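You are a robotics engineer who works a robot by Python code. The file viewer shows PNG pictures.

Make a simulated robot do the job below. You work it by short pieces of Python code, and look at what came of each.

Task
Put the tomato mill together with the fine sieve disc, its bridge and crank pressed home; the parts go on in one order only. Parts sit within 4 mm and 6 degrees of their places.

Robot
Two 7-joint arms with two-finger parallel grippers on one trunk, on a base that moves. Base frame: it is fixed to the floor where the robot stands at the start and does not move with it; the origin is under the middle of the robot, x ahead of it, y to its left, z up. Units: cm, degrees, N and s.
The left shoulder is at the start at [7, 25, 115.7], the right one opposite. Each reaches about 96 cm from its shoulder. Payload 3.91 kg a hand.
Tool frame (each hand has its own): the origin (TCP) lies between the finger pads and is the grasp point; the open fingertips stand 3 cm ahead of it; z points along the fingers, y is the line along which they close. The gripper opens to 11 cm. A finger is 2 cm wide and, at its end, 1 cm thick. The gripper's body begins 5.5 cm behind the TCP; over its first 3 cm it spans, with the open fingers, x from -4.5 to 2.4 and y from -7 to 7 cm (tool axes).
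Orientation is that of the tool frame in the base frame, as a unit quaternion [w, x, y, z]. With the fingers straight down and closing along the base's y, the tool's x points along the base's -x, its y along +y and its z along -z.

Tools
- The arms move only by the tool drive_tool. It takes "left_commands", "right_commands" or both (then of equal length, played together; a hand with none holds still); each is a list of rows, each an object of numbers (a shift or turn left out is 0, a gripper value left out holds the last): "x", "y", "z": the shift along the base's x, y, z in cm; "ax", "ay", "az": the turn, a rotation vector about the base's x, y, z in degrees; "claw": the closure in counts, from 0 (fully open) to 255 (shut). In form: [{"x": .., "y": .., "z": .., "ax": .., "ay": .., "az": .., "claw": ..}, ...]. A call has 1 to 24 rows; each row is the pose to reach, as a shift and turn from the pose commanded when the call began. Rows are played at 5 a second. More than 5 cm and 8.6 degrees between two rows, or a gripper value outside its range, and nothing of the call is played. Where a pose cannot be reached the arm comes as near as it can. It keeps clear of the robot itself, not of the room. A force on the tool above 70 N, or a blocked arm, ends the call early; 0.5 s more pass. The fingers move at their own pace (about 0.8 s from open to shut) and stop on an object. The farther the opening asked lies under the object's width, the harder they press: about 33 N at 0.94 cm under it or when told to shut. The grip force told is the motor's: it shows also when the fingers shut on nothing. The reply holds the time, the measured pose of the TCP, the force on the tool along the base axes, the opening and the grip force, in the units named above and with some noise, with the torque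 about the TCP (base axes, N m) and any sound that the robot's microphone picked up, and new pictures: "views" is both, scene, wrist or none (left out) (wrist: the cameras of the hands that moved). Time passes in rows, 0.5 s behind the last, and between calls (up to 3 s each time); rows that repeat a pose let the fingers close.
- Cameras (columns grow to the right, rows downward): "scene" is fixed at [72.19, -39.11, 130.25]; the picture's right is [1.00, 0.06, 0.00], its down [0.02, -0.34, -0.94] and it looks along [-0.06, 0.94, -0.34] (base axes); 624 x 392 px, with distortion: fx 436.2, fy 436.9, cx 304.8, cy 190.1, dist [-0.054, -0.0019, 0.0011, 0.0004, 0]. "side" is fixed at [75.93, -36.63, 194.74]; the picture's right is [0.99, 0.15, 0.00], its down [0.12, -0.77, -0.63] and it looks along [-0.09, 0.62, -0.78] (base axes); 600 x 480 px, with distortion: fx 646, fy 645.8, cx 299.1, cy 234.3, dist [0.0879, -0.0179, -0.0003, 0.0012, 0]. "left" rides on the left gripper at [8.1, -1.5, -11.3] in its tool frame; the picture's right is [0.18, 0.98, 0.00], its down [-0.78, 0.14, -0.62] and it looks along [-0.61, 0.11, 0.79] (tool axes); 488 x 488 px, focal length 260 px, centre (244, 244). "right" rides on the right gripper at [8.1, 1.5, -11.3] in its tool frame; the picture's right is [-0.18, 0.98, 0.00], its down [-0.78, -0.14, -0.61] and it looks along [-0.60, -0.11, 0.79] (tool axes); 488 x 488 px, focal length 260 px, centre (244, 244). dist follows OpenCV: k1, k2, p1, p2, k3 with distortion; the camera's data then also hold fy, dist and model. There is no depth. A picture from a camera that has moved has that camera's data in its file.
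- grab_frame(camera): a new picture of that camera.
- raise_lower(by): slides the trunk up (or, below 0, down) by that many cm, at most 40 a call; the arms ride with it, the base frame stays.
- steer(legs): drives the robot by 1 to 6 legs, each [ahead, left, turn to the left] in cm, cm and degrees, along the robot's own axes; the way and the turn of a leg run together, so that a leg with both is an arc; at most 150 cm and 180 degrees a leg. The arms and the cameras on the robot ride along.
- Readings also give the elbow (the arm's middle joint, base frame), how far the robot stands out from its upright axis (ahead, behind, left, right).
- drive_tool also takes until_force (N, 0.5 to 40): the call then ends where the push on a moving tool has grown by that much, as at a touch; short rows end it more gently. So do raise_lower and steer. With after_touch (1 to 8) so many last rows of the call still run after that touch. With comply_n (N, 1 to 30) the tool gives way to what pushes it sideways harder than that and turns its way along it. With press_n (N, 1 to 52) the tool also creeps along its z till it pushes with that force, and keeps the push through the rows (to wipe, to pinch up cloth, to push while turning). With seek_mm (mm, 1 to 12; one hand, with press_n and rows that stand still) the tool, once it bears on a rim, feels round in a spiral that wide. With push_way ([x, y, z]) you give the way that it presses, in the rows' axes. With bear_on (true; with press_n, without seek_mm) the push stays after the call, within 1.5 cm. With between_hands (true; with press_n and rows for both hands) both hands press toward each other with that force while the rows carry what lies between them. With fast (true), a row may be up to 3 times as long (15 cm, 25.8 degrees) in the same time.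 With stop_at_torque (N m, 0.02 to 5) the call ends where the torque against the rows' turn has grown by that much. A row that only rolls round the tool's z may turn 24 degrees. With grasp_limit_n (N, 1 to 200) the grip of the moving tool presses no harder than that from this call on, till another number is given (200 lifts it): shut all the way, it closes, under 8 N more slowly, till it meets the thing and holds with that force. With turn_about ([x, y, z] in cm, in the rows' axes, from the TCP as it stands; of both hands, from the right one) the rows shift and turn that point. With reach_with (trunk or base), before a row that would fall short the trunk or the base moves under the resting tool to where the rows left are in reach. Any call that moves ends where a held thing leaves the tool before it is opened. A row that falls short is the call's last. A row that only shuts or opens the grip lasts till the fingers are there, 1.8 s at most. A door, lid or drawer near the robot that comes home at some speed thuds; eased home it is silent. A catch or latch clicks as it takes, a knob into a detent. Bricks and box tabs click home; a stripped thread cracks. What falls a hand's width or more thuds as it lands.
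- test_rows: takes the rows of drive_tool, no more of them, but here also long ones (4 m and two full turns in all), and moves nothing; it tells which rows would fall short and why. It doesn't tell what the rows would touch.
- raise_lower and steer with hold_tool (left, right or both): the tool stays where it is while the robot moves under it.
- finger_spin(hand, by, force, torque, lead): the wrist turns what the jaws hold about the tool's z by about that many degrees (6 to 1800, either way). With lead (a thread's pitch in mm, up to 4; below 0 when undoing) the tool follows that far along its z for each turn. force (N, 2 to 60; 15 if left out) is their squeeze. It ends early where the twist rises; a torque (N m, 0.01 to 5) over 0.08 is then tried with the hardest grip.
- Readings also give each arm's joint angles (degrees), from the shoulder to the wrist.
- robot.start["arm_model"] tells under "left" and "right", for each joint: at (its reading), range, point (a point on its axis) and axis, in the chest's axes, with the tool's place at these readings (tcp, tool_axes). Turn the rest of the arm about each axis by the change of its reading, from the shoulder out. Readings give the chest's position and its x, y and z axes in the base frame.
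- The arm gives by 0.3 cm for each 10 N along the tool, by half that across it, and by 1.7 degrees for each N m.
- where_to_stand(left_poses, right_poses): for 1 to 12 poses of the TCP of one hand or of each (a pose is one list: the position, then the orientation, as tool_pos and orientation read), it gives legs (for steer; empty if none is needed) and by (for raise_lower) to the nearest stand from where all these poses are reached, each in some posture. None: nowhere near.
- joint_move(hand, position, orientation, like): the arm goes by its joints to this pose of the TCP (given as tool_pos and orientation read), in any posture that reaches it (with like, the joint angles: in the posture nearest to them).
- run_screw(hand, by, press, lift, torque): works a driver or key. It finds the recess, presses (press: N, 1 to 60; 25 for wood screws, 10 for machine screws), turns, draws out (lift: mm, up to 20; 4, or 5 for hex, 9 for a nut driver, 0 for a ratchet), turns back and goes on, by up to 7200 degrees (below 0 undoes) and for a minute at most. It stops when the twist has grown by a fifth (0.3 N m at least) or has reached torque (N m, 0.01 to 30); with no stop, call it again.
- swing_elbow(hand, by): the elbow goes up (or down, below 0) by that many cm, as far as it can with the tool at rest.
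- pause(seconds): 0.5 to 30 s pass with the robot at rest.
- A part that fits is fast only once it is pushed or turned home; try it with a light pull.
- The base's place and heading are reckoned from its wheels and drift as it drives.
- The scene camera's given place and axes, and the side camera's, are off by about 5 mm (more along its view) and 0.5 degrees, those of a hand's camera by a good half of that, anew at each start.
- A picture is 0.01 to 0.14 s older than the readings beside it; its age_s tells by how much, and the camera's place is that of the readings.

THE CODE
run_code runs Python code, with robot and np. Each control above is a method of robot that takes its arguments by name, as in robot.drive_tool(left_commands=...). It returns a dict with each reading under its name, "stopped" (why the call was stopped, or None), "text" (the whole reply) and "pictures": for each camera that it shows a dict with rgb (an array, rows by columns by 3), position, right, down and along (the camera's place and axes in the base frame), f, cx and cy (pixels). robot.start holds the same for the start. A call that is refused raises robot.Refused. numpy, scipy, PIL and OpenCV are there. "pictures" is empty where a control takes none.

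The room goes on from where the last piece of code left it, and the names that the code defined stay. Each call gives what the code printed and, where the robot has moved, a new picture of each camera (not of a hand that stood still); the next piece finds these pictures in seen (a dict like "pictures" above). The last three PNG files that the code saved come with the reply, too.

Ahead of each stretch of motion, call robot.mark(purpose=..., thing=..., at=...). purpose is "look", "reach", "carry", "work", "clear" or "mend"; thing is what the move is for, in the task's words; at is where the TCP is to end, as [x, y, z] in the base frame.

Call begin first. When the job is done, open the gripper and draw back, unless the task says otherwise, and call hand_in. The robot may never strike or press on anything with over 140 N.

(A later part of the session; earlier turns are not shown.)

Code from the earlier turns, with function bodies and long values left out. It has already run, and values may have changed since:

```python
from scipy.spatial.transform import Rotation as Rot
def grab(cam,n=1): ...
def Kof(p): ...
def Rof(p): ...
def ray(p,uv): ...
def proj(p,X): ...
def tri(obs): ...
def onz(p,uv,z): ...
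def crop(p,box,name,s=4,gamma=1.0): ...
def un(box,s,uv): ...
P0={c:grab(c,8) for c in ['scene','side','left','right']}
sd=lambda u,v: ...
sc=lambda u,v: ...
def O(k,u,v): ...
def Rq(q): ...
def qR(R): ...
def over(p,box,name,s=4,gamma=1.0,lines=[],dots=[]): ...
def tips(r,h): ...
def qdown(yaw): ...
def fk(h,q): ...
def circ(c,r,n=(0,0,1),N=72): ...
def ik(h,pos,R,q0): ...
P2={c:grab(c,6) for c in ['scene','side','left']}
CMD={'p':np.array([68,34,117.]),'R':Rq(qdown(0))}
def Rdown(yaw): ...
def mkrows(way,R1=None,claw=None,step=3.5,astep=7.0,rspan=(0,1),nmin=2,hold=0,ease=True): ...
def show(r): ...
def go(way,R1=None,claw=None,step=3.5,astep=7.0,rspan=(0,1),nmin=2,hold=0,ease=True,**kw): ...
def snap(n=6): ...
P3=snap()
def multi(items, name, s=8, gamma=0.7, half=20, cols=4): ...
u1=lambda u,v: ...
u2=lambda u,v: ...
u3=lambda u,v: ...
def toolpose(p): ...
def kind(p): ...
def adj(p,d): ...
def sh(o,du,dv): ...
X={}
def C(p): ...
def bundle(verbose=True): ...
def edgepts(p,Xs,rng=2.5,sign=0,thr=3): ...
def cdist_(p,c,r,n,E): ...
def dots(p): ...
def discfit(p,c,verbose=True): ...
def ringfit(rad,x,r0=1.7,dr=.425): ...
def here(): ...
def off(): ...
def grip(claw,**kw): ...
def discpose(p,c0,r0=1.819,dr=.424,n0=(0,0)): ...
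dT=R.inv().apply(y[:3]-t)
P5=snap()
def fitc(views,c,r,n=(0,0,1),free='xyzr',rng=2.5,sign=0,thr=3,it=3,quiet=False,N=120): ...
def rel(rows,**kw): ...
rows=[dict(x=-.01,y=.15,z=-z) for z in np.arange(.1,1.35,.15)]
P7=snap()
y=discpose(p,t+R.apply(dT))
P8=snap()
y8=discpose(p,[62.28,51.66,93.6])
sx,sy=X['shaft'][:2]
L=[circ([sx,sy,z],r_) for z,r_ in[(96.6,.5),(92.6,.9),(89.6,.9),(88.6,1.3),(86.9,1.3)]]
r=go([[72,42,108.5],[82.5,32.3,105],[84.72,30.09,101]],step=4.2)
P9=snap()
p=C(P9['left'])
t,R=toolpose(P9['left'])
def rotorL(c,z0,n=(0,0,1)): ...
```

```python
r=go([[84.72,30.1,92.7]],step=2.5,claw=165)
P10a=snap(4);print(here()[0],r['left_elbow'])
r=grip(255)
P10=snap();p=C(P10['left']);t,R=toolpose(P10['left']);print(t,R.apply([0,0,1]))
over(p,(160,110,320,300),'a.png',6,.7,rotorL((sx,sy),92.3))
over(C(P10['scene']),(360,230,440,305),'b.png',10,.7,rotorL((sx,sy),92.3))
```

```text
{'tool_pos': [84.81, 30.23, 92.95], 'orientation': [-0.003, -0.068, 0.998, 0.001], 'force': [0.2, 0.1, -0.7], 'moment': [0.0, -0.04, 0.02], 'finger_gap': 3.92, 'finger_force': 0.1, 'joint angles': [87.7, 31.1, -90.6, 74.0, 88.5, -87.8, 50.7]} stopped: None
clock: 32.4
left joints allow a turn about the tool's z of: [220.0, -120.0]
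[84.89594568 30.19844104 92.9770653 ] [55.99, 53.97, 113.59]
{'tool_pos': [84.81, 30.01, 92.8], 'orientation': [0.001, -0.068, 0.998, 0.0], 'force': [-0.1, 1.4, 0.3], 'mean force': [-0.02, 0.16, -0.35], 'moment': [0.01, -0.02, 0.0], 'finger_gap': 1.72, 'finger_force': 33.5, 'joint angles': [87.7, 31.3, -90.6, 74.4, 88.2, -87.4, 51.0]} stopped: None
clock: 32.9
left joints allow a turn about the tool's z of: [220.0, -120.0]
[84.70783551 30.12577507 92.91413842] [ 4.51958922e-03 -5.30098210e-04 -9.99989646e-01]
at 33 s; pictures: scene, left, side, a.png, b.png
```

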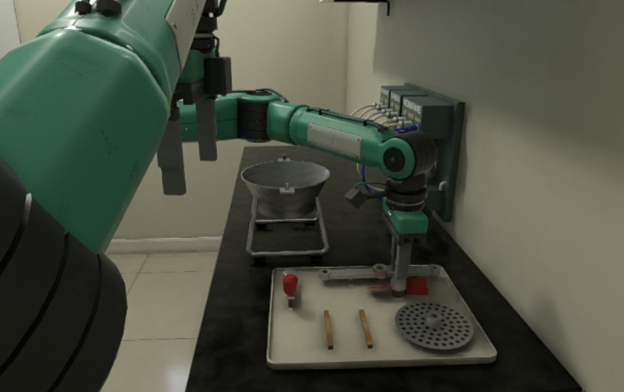

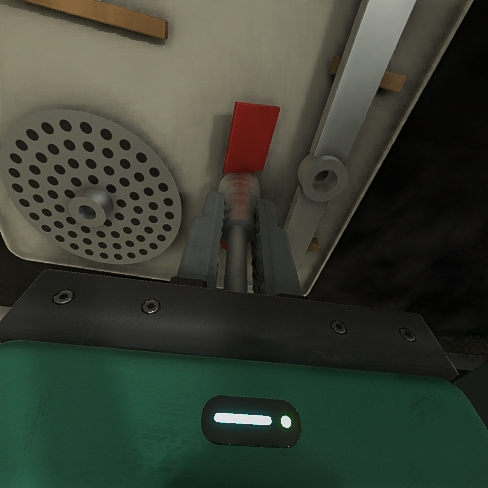

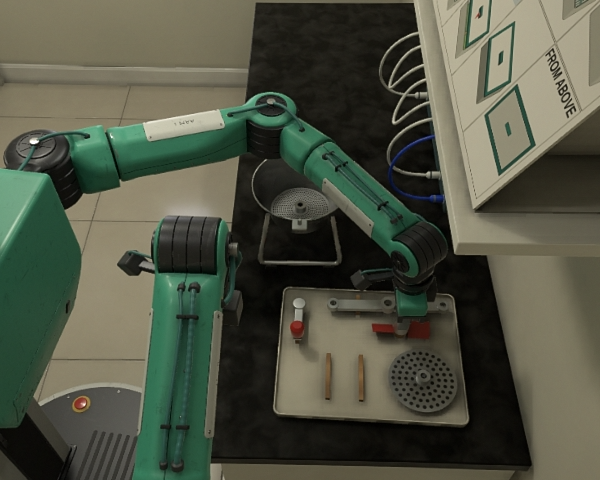

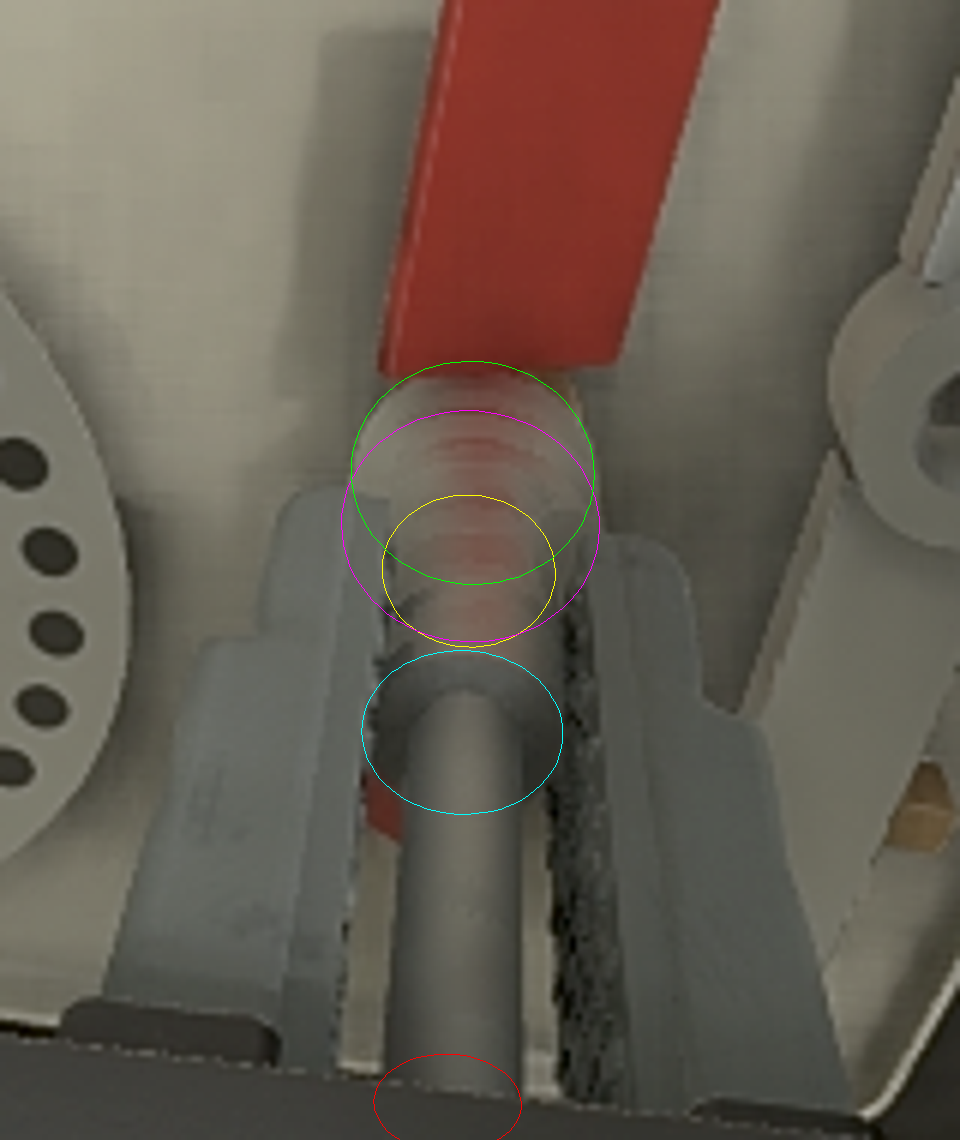

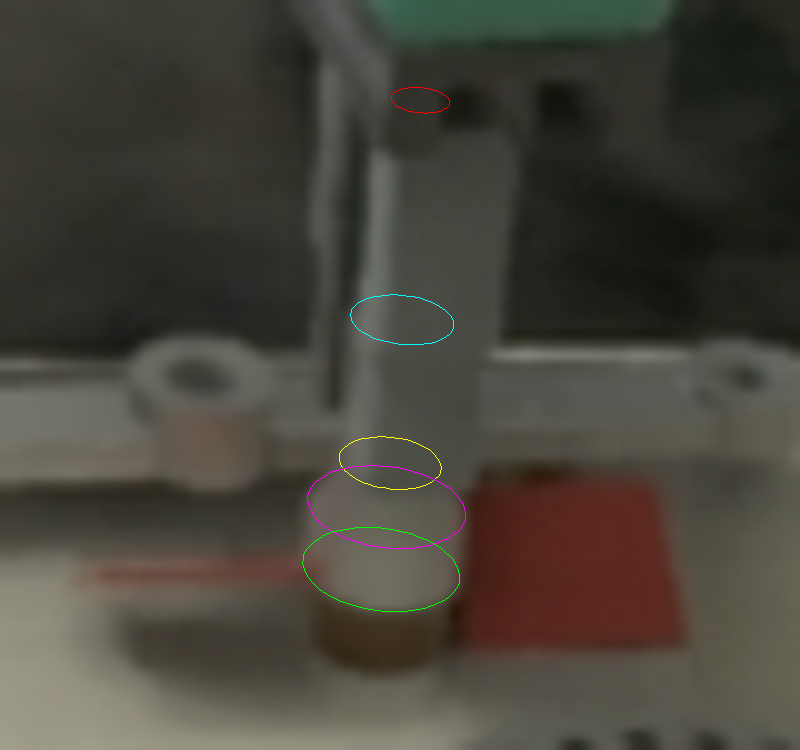

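```python
way=[[84.72,30.1,97],[84.3,30.5,102],[80,34.5,110],[72,42.3,112.3],[63.5,50.4,111.5],[62.22,51.62,107.5]]
rows,_,_=mkrows(way,step=4.2);print(len(rows));tt=robot.test_rows(left_commands=rows)['text'];print(tt)
assert 'fall short' not in tt
robot.mark(purpose='carry',thing='paddle rotor',at=[62.25,51.62,100.9])
r=go(way,step=4.2);P11=snap();p=C(P11['left']);t,R=toolpose(P11['left']);print(t,R.apply([0,0,1]),r['left_elbow'])
y=discpose(p,[62.28,51.62,93.55])
def rotT(t,R,dx=0,dy=0,z0=.6):
    c=t+R.apply([dx,dy,z0]);n=R.apply([0,0,-1]);return rotorL(c,c[2],n)+[circ(c-n*6.6,.4,n)]
over(p,(160,90,320,280),'a.png',6,.7,rotT(t,R))
over(C(P11['scene']),(255,140,320,200),'b.png',14,.7,rotT(t,R))
over(C(P11['side']),(265,155,335,225),'c.png',13,.7,rotT(t,R)+[circ(y[:3]+[0,0,1.6],1.2)])
```

```text
19
every row is in reach
{'tool_pos': [62.18, 51.64, 107.63], 'orientation': [-0.001, -0.068, 0.998, -0.001], 'force': [0.4, 0.5, -1.4], 'moment': [0.01, 0.0, 0.01], 'finger_gap': 1.71, 'finger_force': 32.4, 'joint angles': [99.0, 74.6, -82.1, 113.2, 98.9, -104.1, 47.6]} stopped: None
clock: 37.2
left joints allow a turn about the tool's z of: [220.0, -120.0]
[ 62.15806649  51.64986915 107.50900984] [-8.42742991e-04 -1.73153915e-03 -9.99998146e-01] [33.2, 73.02, 117.48]
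disc [62.25 51.64 93.54] [-0.06  0.46] 0.005 382
at 37 s; pictures: scene, left, side, a.png, b.png, c.png
```

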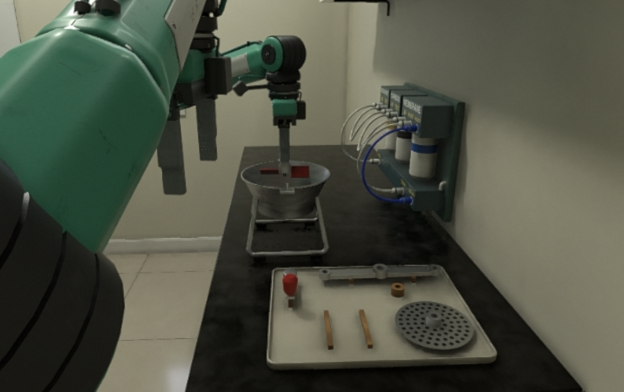

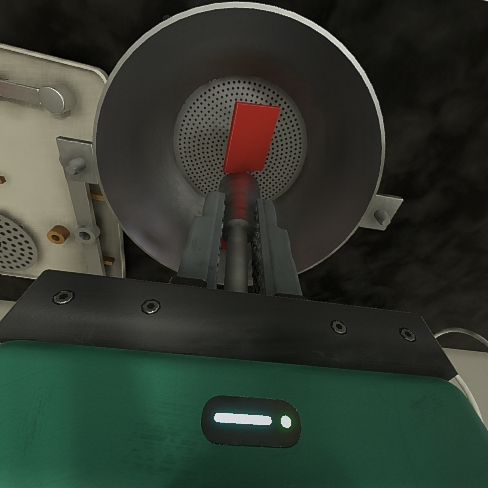

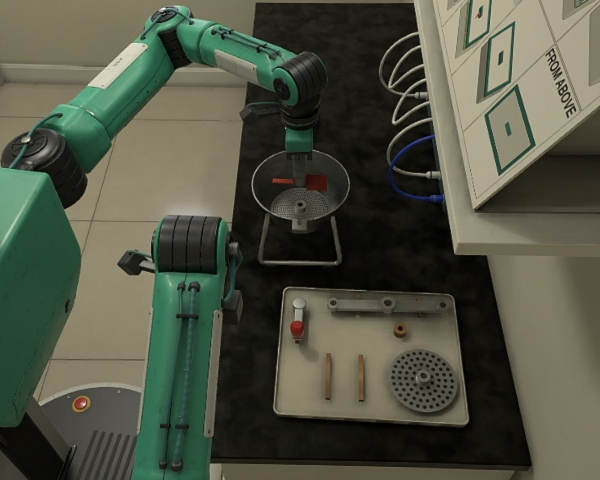

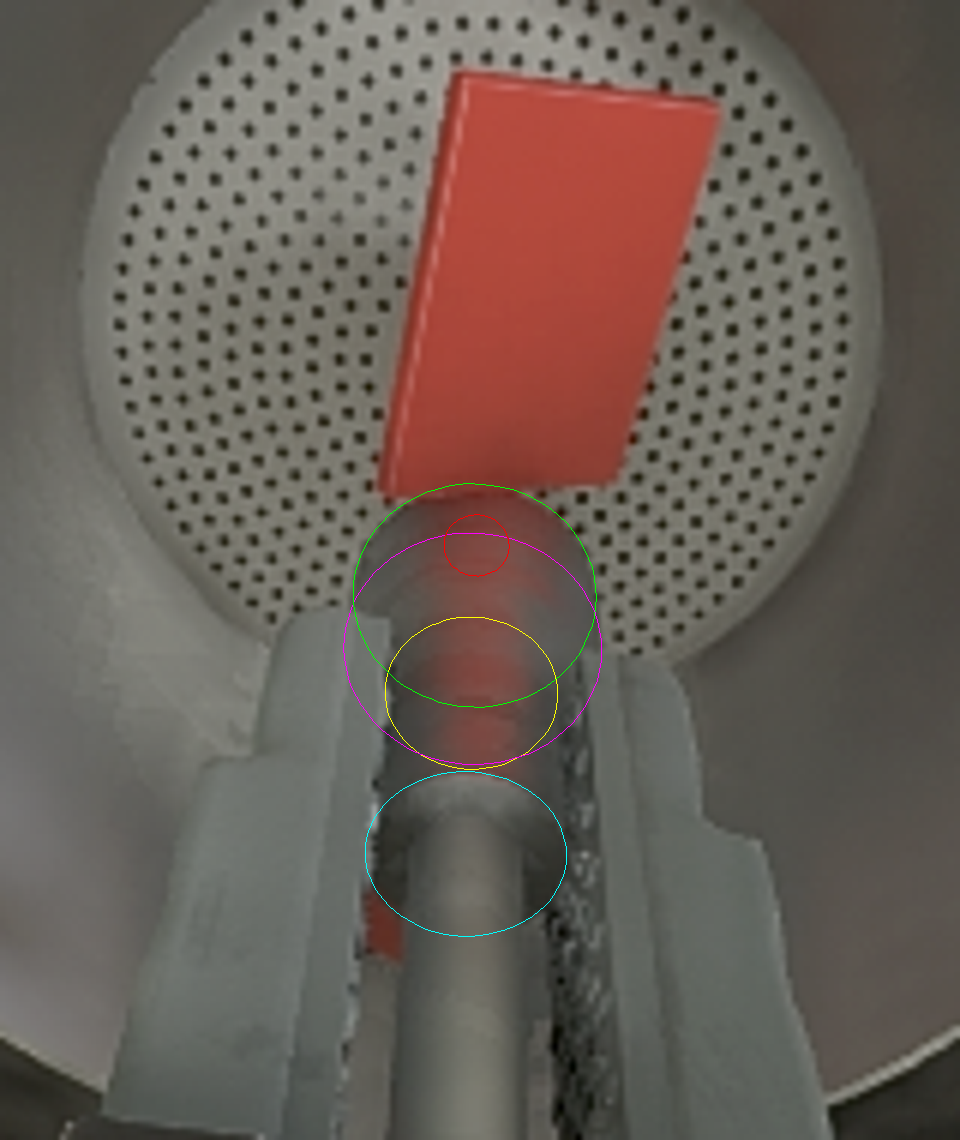

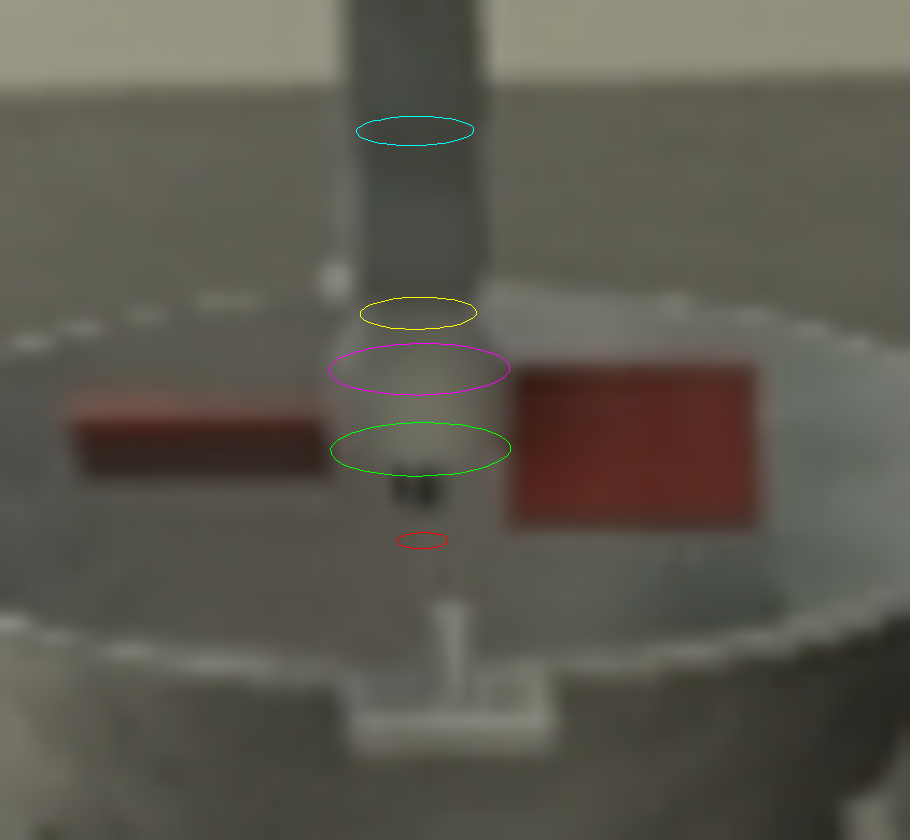

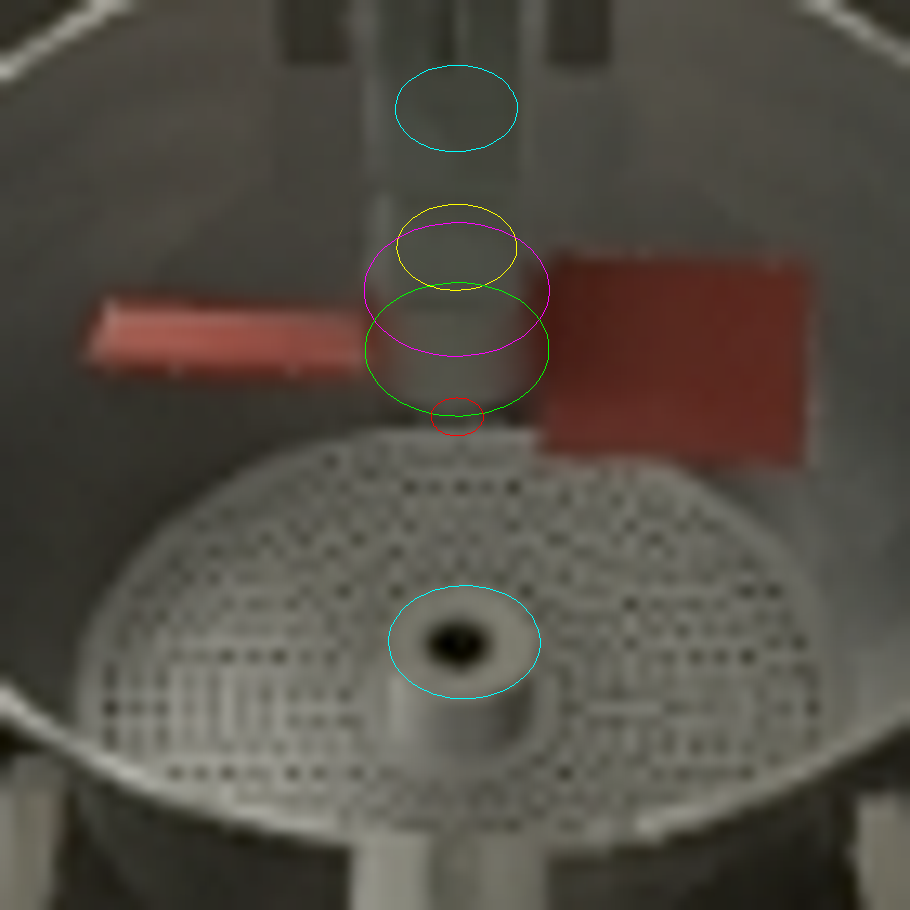

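```python
r=go([[62.3,51.62,102.7]],step=2)
P12=snap();p=C(P12['left']);t,R=toolpose(P12['left']);print(t,R.apply([0,0,1]),'tip',t+R.apply([0,0,6.8]))
y=discpose(p,[62.28,51.62,93.55])
over(C(P12['side']),(265,165,335,225),'c.png',13,.7,rotT(t,R)+[circ(y[:3]+[0,0,1.6],1.2)])
```

```text
{'tool_pos': [62.17, 51.65, 102.74], 'orientation': [-0.001, -0.068, 0.998, -0.001], 'force': [-0.7, -0.1, -1.8], 'moment': [-0.02, 0.02, -0.02], 'finger_gap': 1.71, 'finger_force': 32.7, 'joint angles': [94.1, 75.9, -83.9, 114.9, 95.1, -98.6, 47.2]} stopped: None
clock: 38.4
left joints allow a turn about the tool's z of: [220.0, -120.0]
[ 62.23109331  51.62030968 102.66963472] [-2.33598145e-03 -8.29538749e-04 -9.99996928e-01] tip [62.21520863 51.61466881 95.86965562]
disc [62.25 51.66 93.55] [0.03 0.33] 0.0048 356
at 38 s; pictures: scene, left, side, c.png
```

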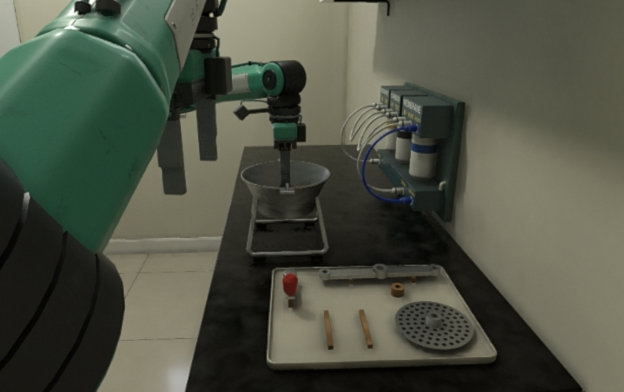

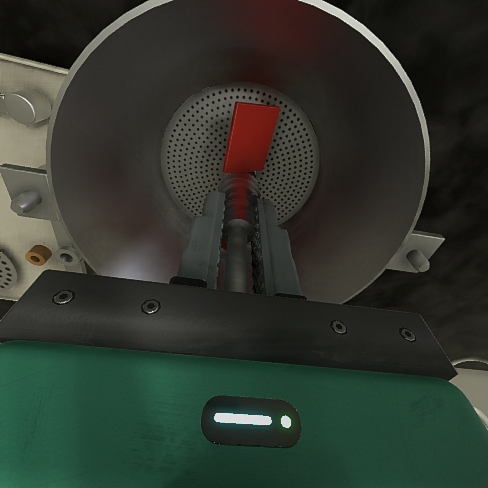

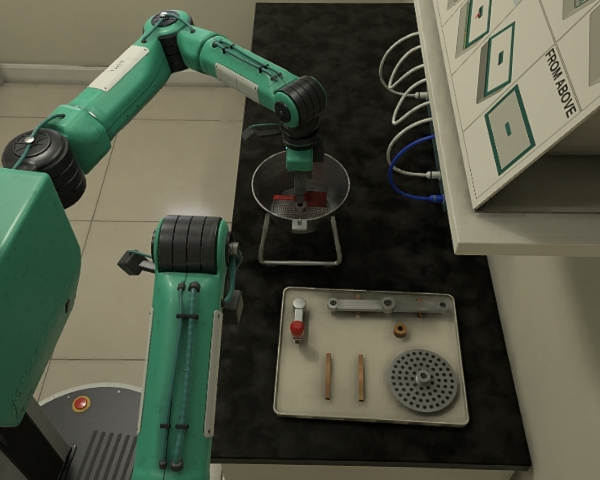

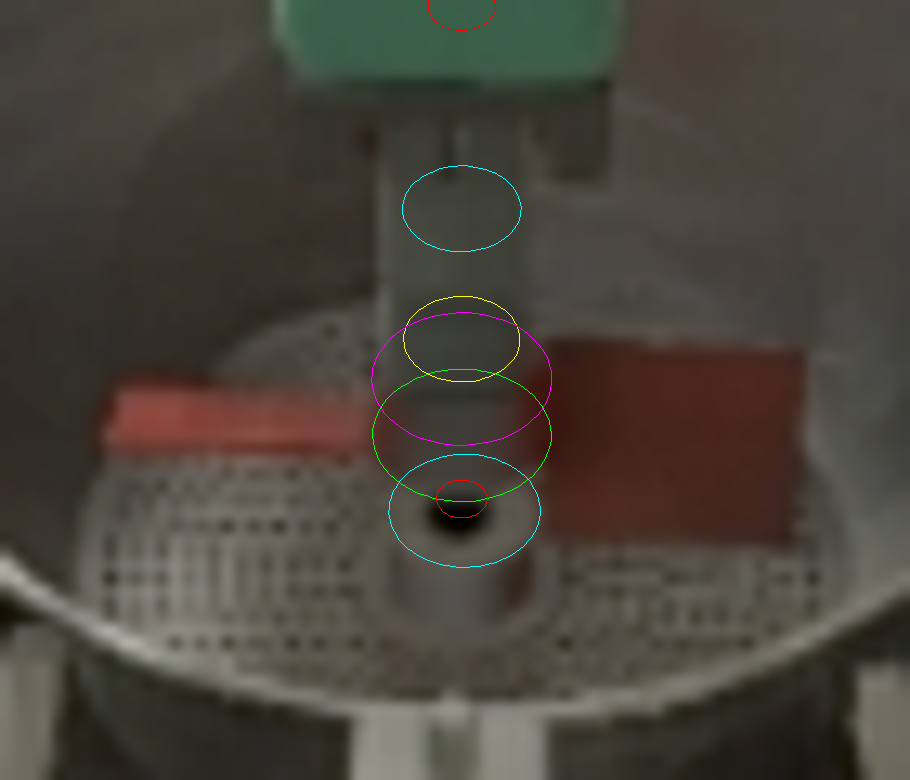

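```python
r=rel([dict(x=.04,y=.03,z=-float(z)) for z in np.arange(.25,2.6,.25)],until_force=7)
P13=snap();p=C(P13['left']);t,R=toolpose(P13['left']);print(t,R.apply([0,0,1]),'tip',t+R.apply([0,0,6.8]))
y=discpose(p,[62.28,51.62,93.55])
over(C(P13['side']),(265,165,335,225),'c.png',13,.6)
over(p,(120,70,360,300),'a.png',5,.6,rotT(t,R))
```

```text
{'tool_pos': [62.34, 51.66, 100.71], 'orientation': [0.001, -0.068, 0.998, -0.001], 'force': [0.5, -0.2, -1.9], 'moment': [0.02, -0.02, 0.0], 'finger_gap': 1.71, 'finger_force': 33.5, 'joint angles': [94.1, 76.3, -87.1, 115.2, 93.7, -95.6, 46.9]} stopped: stopped in row 10 (left hand): the force on the tool changed by as much as was asked; the commanded pose now lies on the row's line, as far along as the tool got
clock: 41.1
left joints allow a turn about the tool's z of: [210.0, -120.0]
stopped in row 10 (left hand): the force on the tool changed by as much as was asked; the commanded pose now lies on the row's line, as far along as the tool got
[ 62.40774187  51.68189327 100.63308808] [ 0.00106621 -0.00206879 -0.99999729] tip [62.41499207 51.66782548 93.8331065 ]
disc [62.42 51.65 93.54] [0.02 0.38] 0.0042 342
at 41 s; pictures: scene, left, side, c.png, a.png
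```

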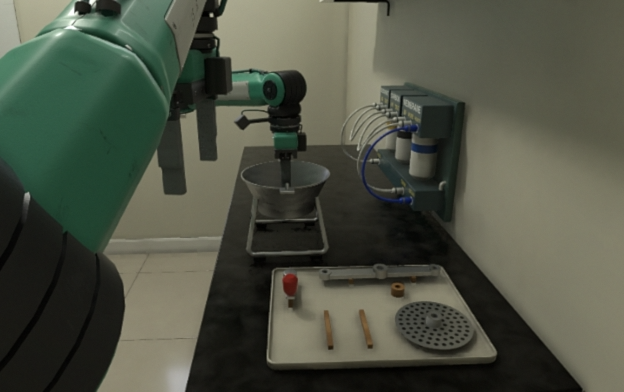

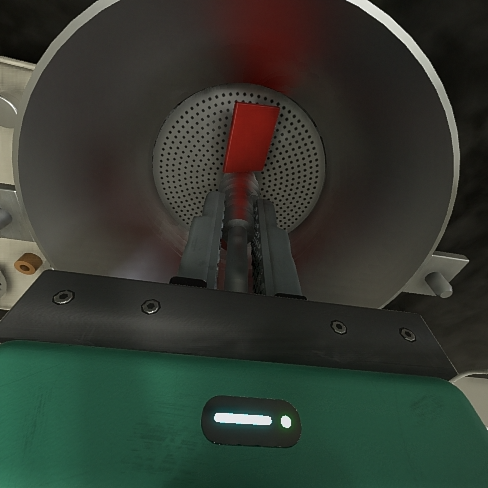

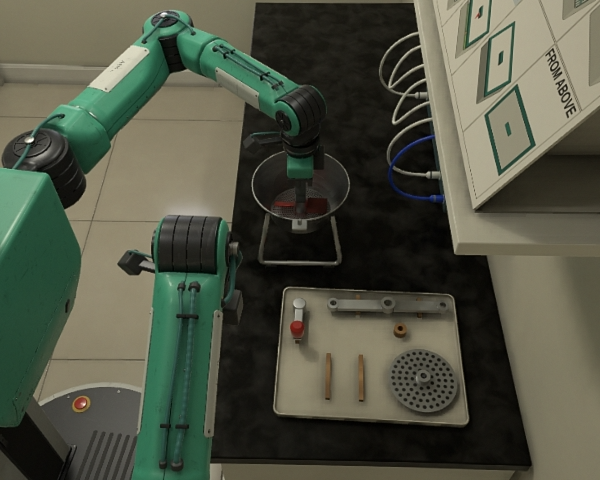

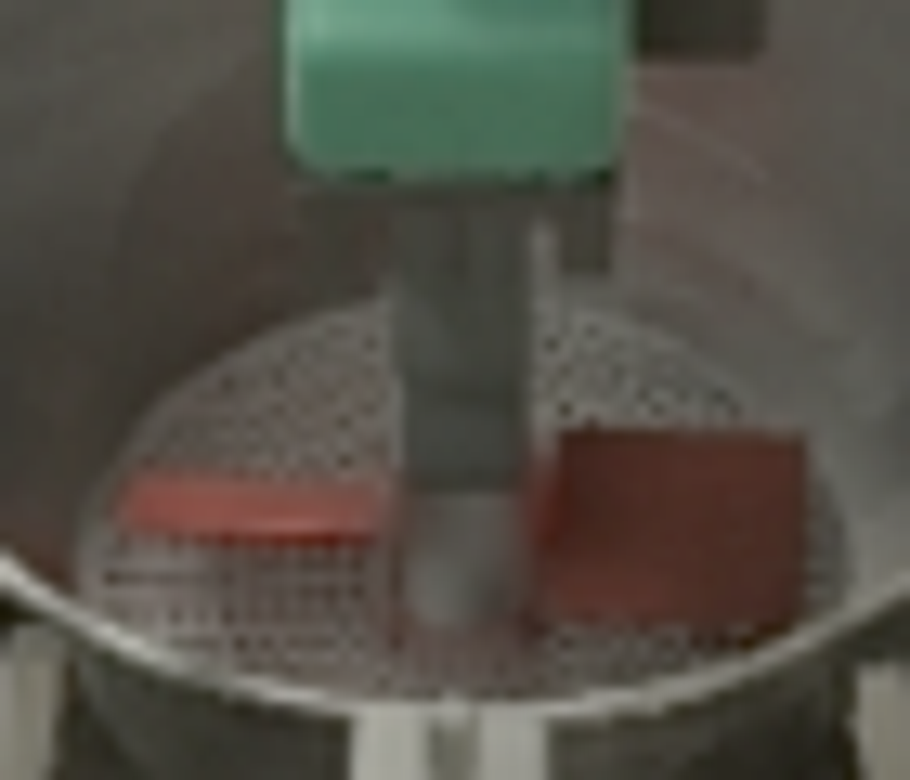

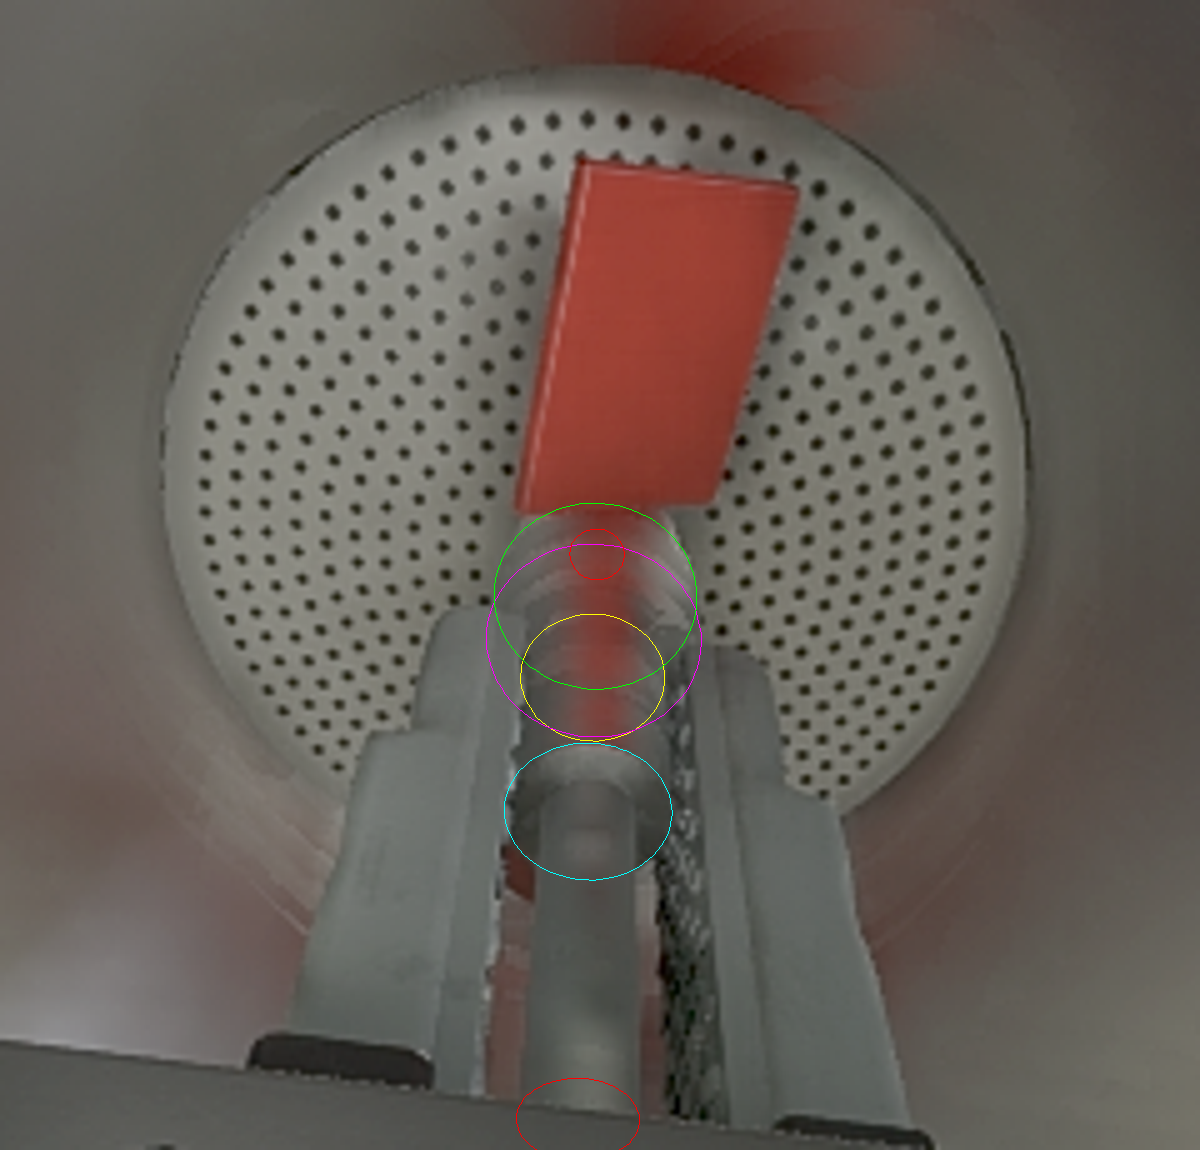

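```python
robot.mark(purpose='clear',thing='paddle rotor',at=[62.35,51.65,110.1])
r=grip(150)
r=robot.raise_lower(by=9.5);show(r)
P14=snap();p=C(P14['left']);t,R=toolpose(P14['left']);print(t,R.apply([0,0,1]),r['left_elbow'])
CMD['p']=(t+np.array(r['left_tool_pos']))/2
y=discpose(p,[62.3,51.62,93.55])
L=rotorL(y[:2],100.03)
over(p,(170,70,310,240),'a.png',7,.6,L)
over(C(P14['scene']),(255,140,320,200),'b.png',14,.7,L)
over(C(P14['side']),(265,155,335,225),'c.png',13,.7,L)
```

```text
{'tool_pos': [62.34, 51.65, 100.7], 'orientation': [0.0, -0.068, 0.998, -0.002], 'force': [-0.2, 0.3, -0.3], 'mean force': [-0.18, 0.04, -0.73], 'moment': [0.0, -0.04, 0.0], 'finger_gap': 4.53, 'finger_force': 0.1, 'joint angles': [94.0, 76.3, -87.1, 115.1, 93.7, -95.6, 46.9]} stopped: None
clock: 41.6
left joints allow a turn about the tool's z of: [210.0, -120.0]
{'tool_pos': [62.4, 51.8, 110.02], 'orientation': [0.0, -0.068, 0.998, -0.002], 'force': [0.0, 0.2, -0.1], 'moment': [-0.05, 0.01, -0.02], 'finger_gap': 4.53, 'finger_force': 0.0, 'joint angles': [93.8, 76.3, -87.0, 115.2, 93.6, -95.5, 46.9]} stopped: None
clock: 43.4
[ 62.34377501  51.63824893 110.07728831] [ 6.37563262e-04 -3.03851631e-03 -9.99995180e-01] [32.16, 73.43, 125.68]
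disc [62.38 51.53 93.52] [-0.01  0.49] 0.0055 410
at 43 s; pictures: scene, right, left, side, a.png, b.png, c.png
```

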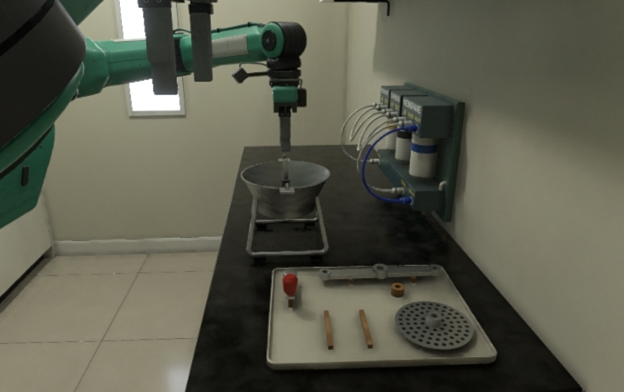

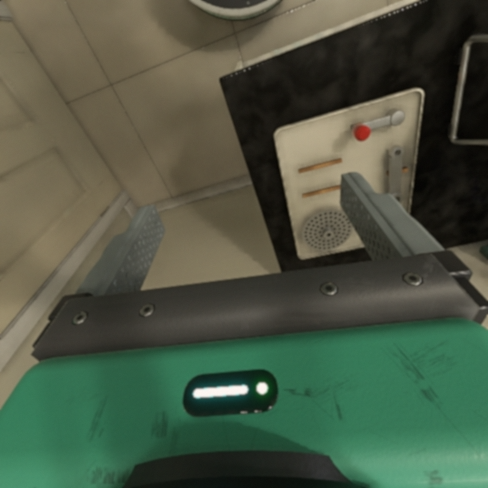

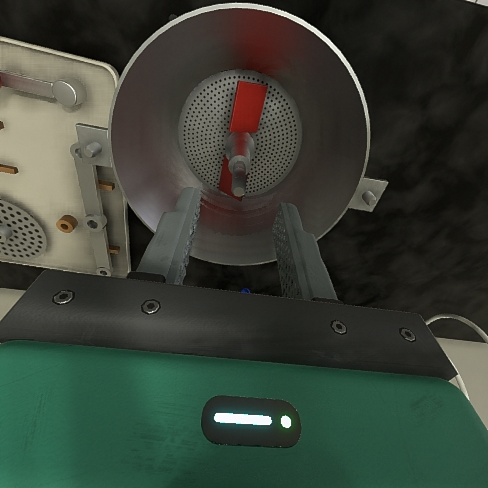

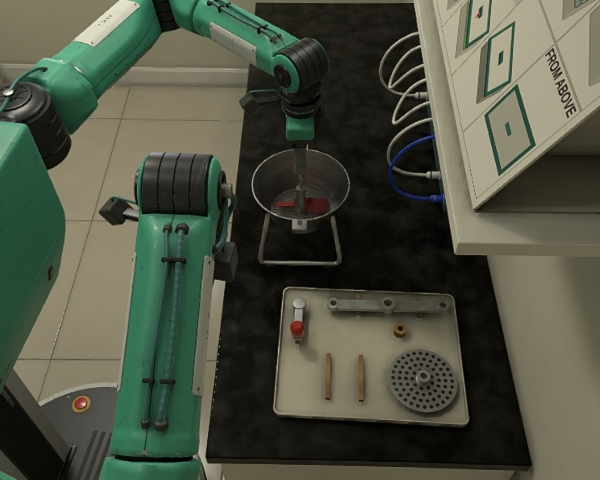

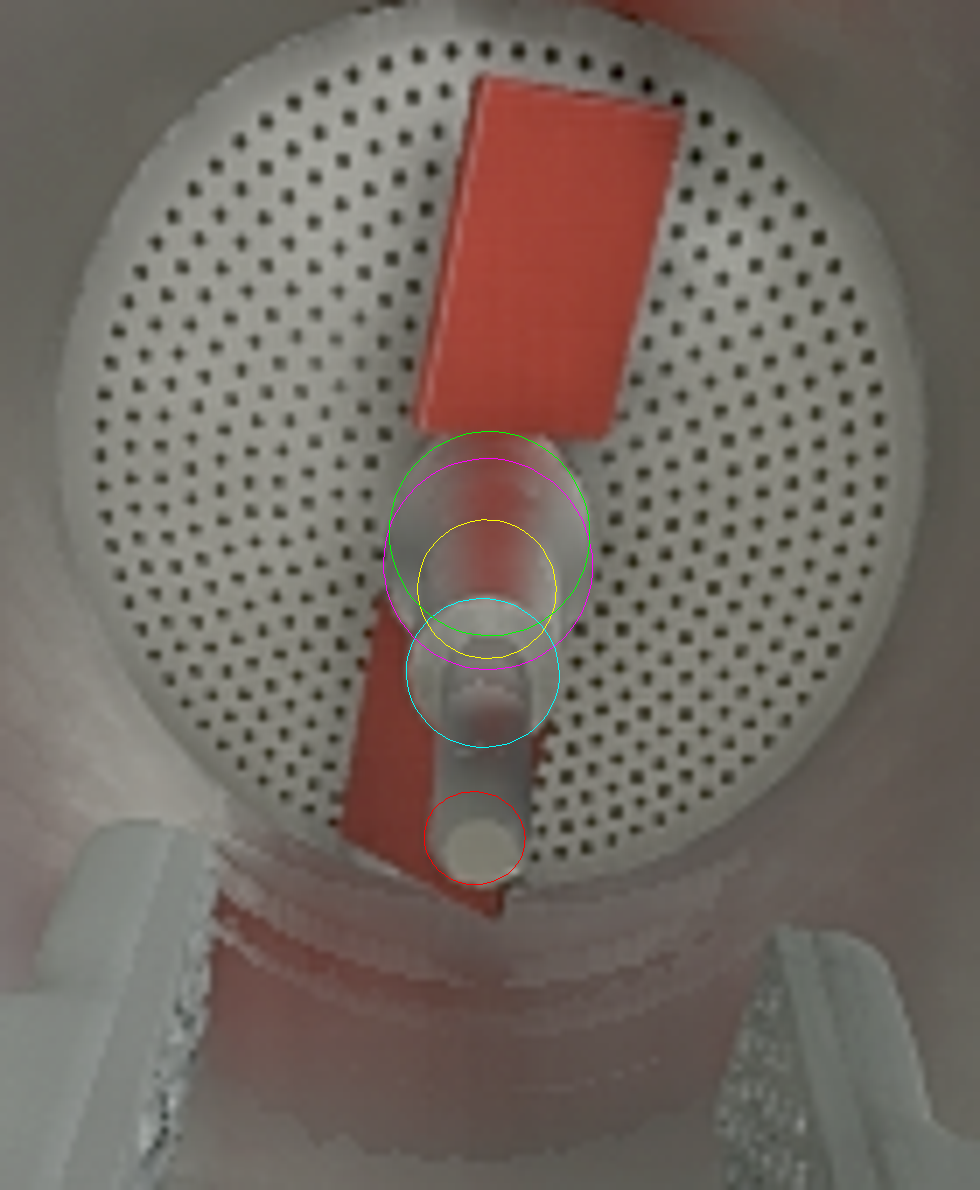

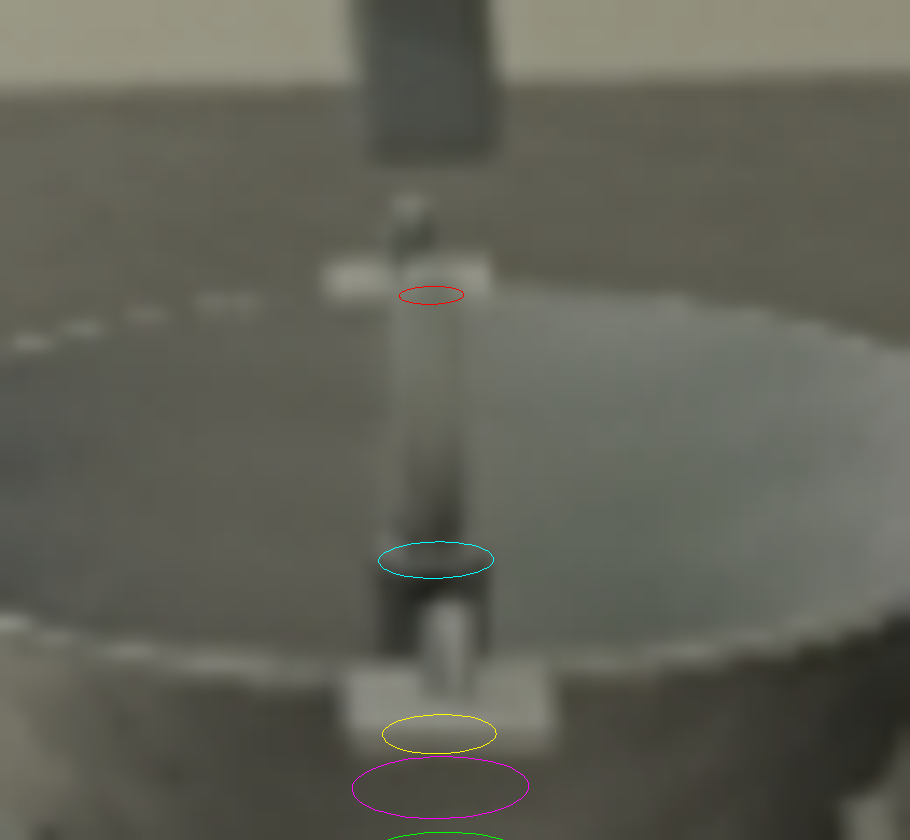

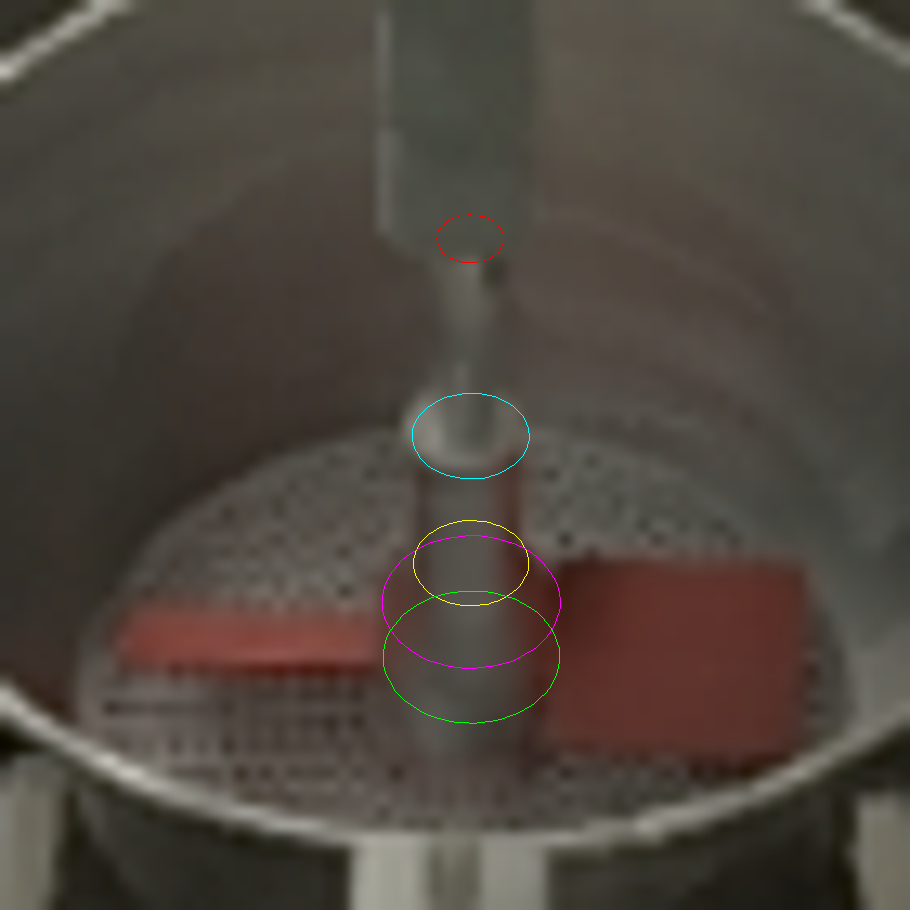

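```python
V=[C(P9['left']),C(P10['left']),C(P3['left']),C(P5['left'])]
h1=fitc(V,X['bM'],.68,sign=1,rng=3)
for v in V: fitc([v],h1[:3],h1[3],free='xy',sign=1,rng=3)
e1=fitc([C(P3['left']),C(P2['left'])],X['bL'],.55,sign=1,rng=3)
for z in(86,86.5,87):print(z,onz(V[0],un((100,0),4,(975,530)),z),onz(C(P2['left']),u2(612,800),z),onz(V[2],u3(1150,1000),z))
def bridgeL(c,yaw,R=None):
    c=np.array(c,float);R=Rot.from_euler('z',yaw,degrees=True) if R is None else R;T=lambda P:R.apply(P)+c
    return [T(circ([0,0,0],1.4)),T(circ([0,0,-1.6],1.4)),T([[-9.7,.9,-.7],[9.7,.9,-.7],[9.7,-.9,-.7],[-9.7,-.9,-.7],[-9.7,.9,-.7]]),T(circ([-10.6,0,-.4],1.05)),T(circ([-10.6,0,-1.6],1.05)),T(circ([10.6,0,-.4],1.05)),T(circ([10.6,0,-1.6],1.05))]
L=bridgeL(h1[:3],7.5)
over(V[2],(320,140,460,310),'a.png',7,.8,L)
over(V[1],(260,0,440,300),'b.png',4,.8,L)
over(C(P14['scene']),(310,250,450,300),'c.png',9,.8,L)
```

```text
c [81.92 34.72 88.6 ] r 0.735 tilt [0. 0.] [121, 90, 121, 113] med 0.49
c [81.91 34.71 88.6 ] r 0.735 tilt [0. 0.] [121] med 0.2
c [81.87 34.83 88.6 ] r 0.735 tilt [0. 0.] [121] med 0.29
c [81.76 34.55 88.6 ] r 0.735 tilt [0. 0.] [121] med 0.1
c [81.98 34.75 88.6 ] r 0.735 tilt [0. 0.] [113] med 0.1
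c [71.3  33.1  88.34] r 0.589 tilt [0. 0.] [121, 103] med 0.2
86 [80.36 38.86 86.  ] [81.84 38.44 86.  ] [82.42 39.06 86.  ]
86.5 [80.29 38.65 86.5 ] [81.58 38.37 86.5 ] [82.09 38.55 86.5 ]
87 [80.23 38.43 87.  ] [81.32 38.3  87.  ] [81.75 38.04 87.  ]
at 43 s; pictures: a.png, b.png, c.png
```

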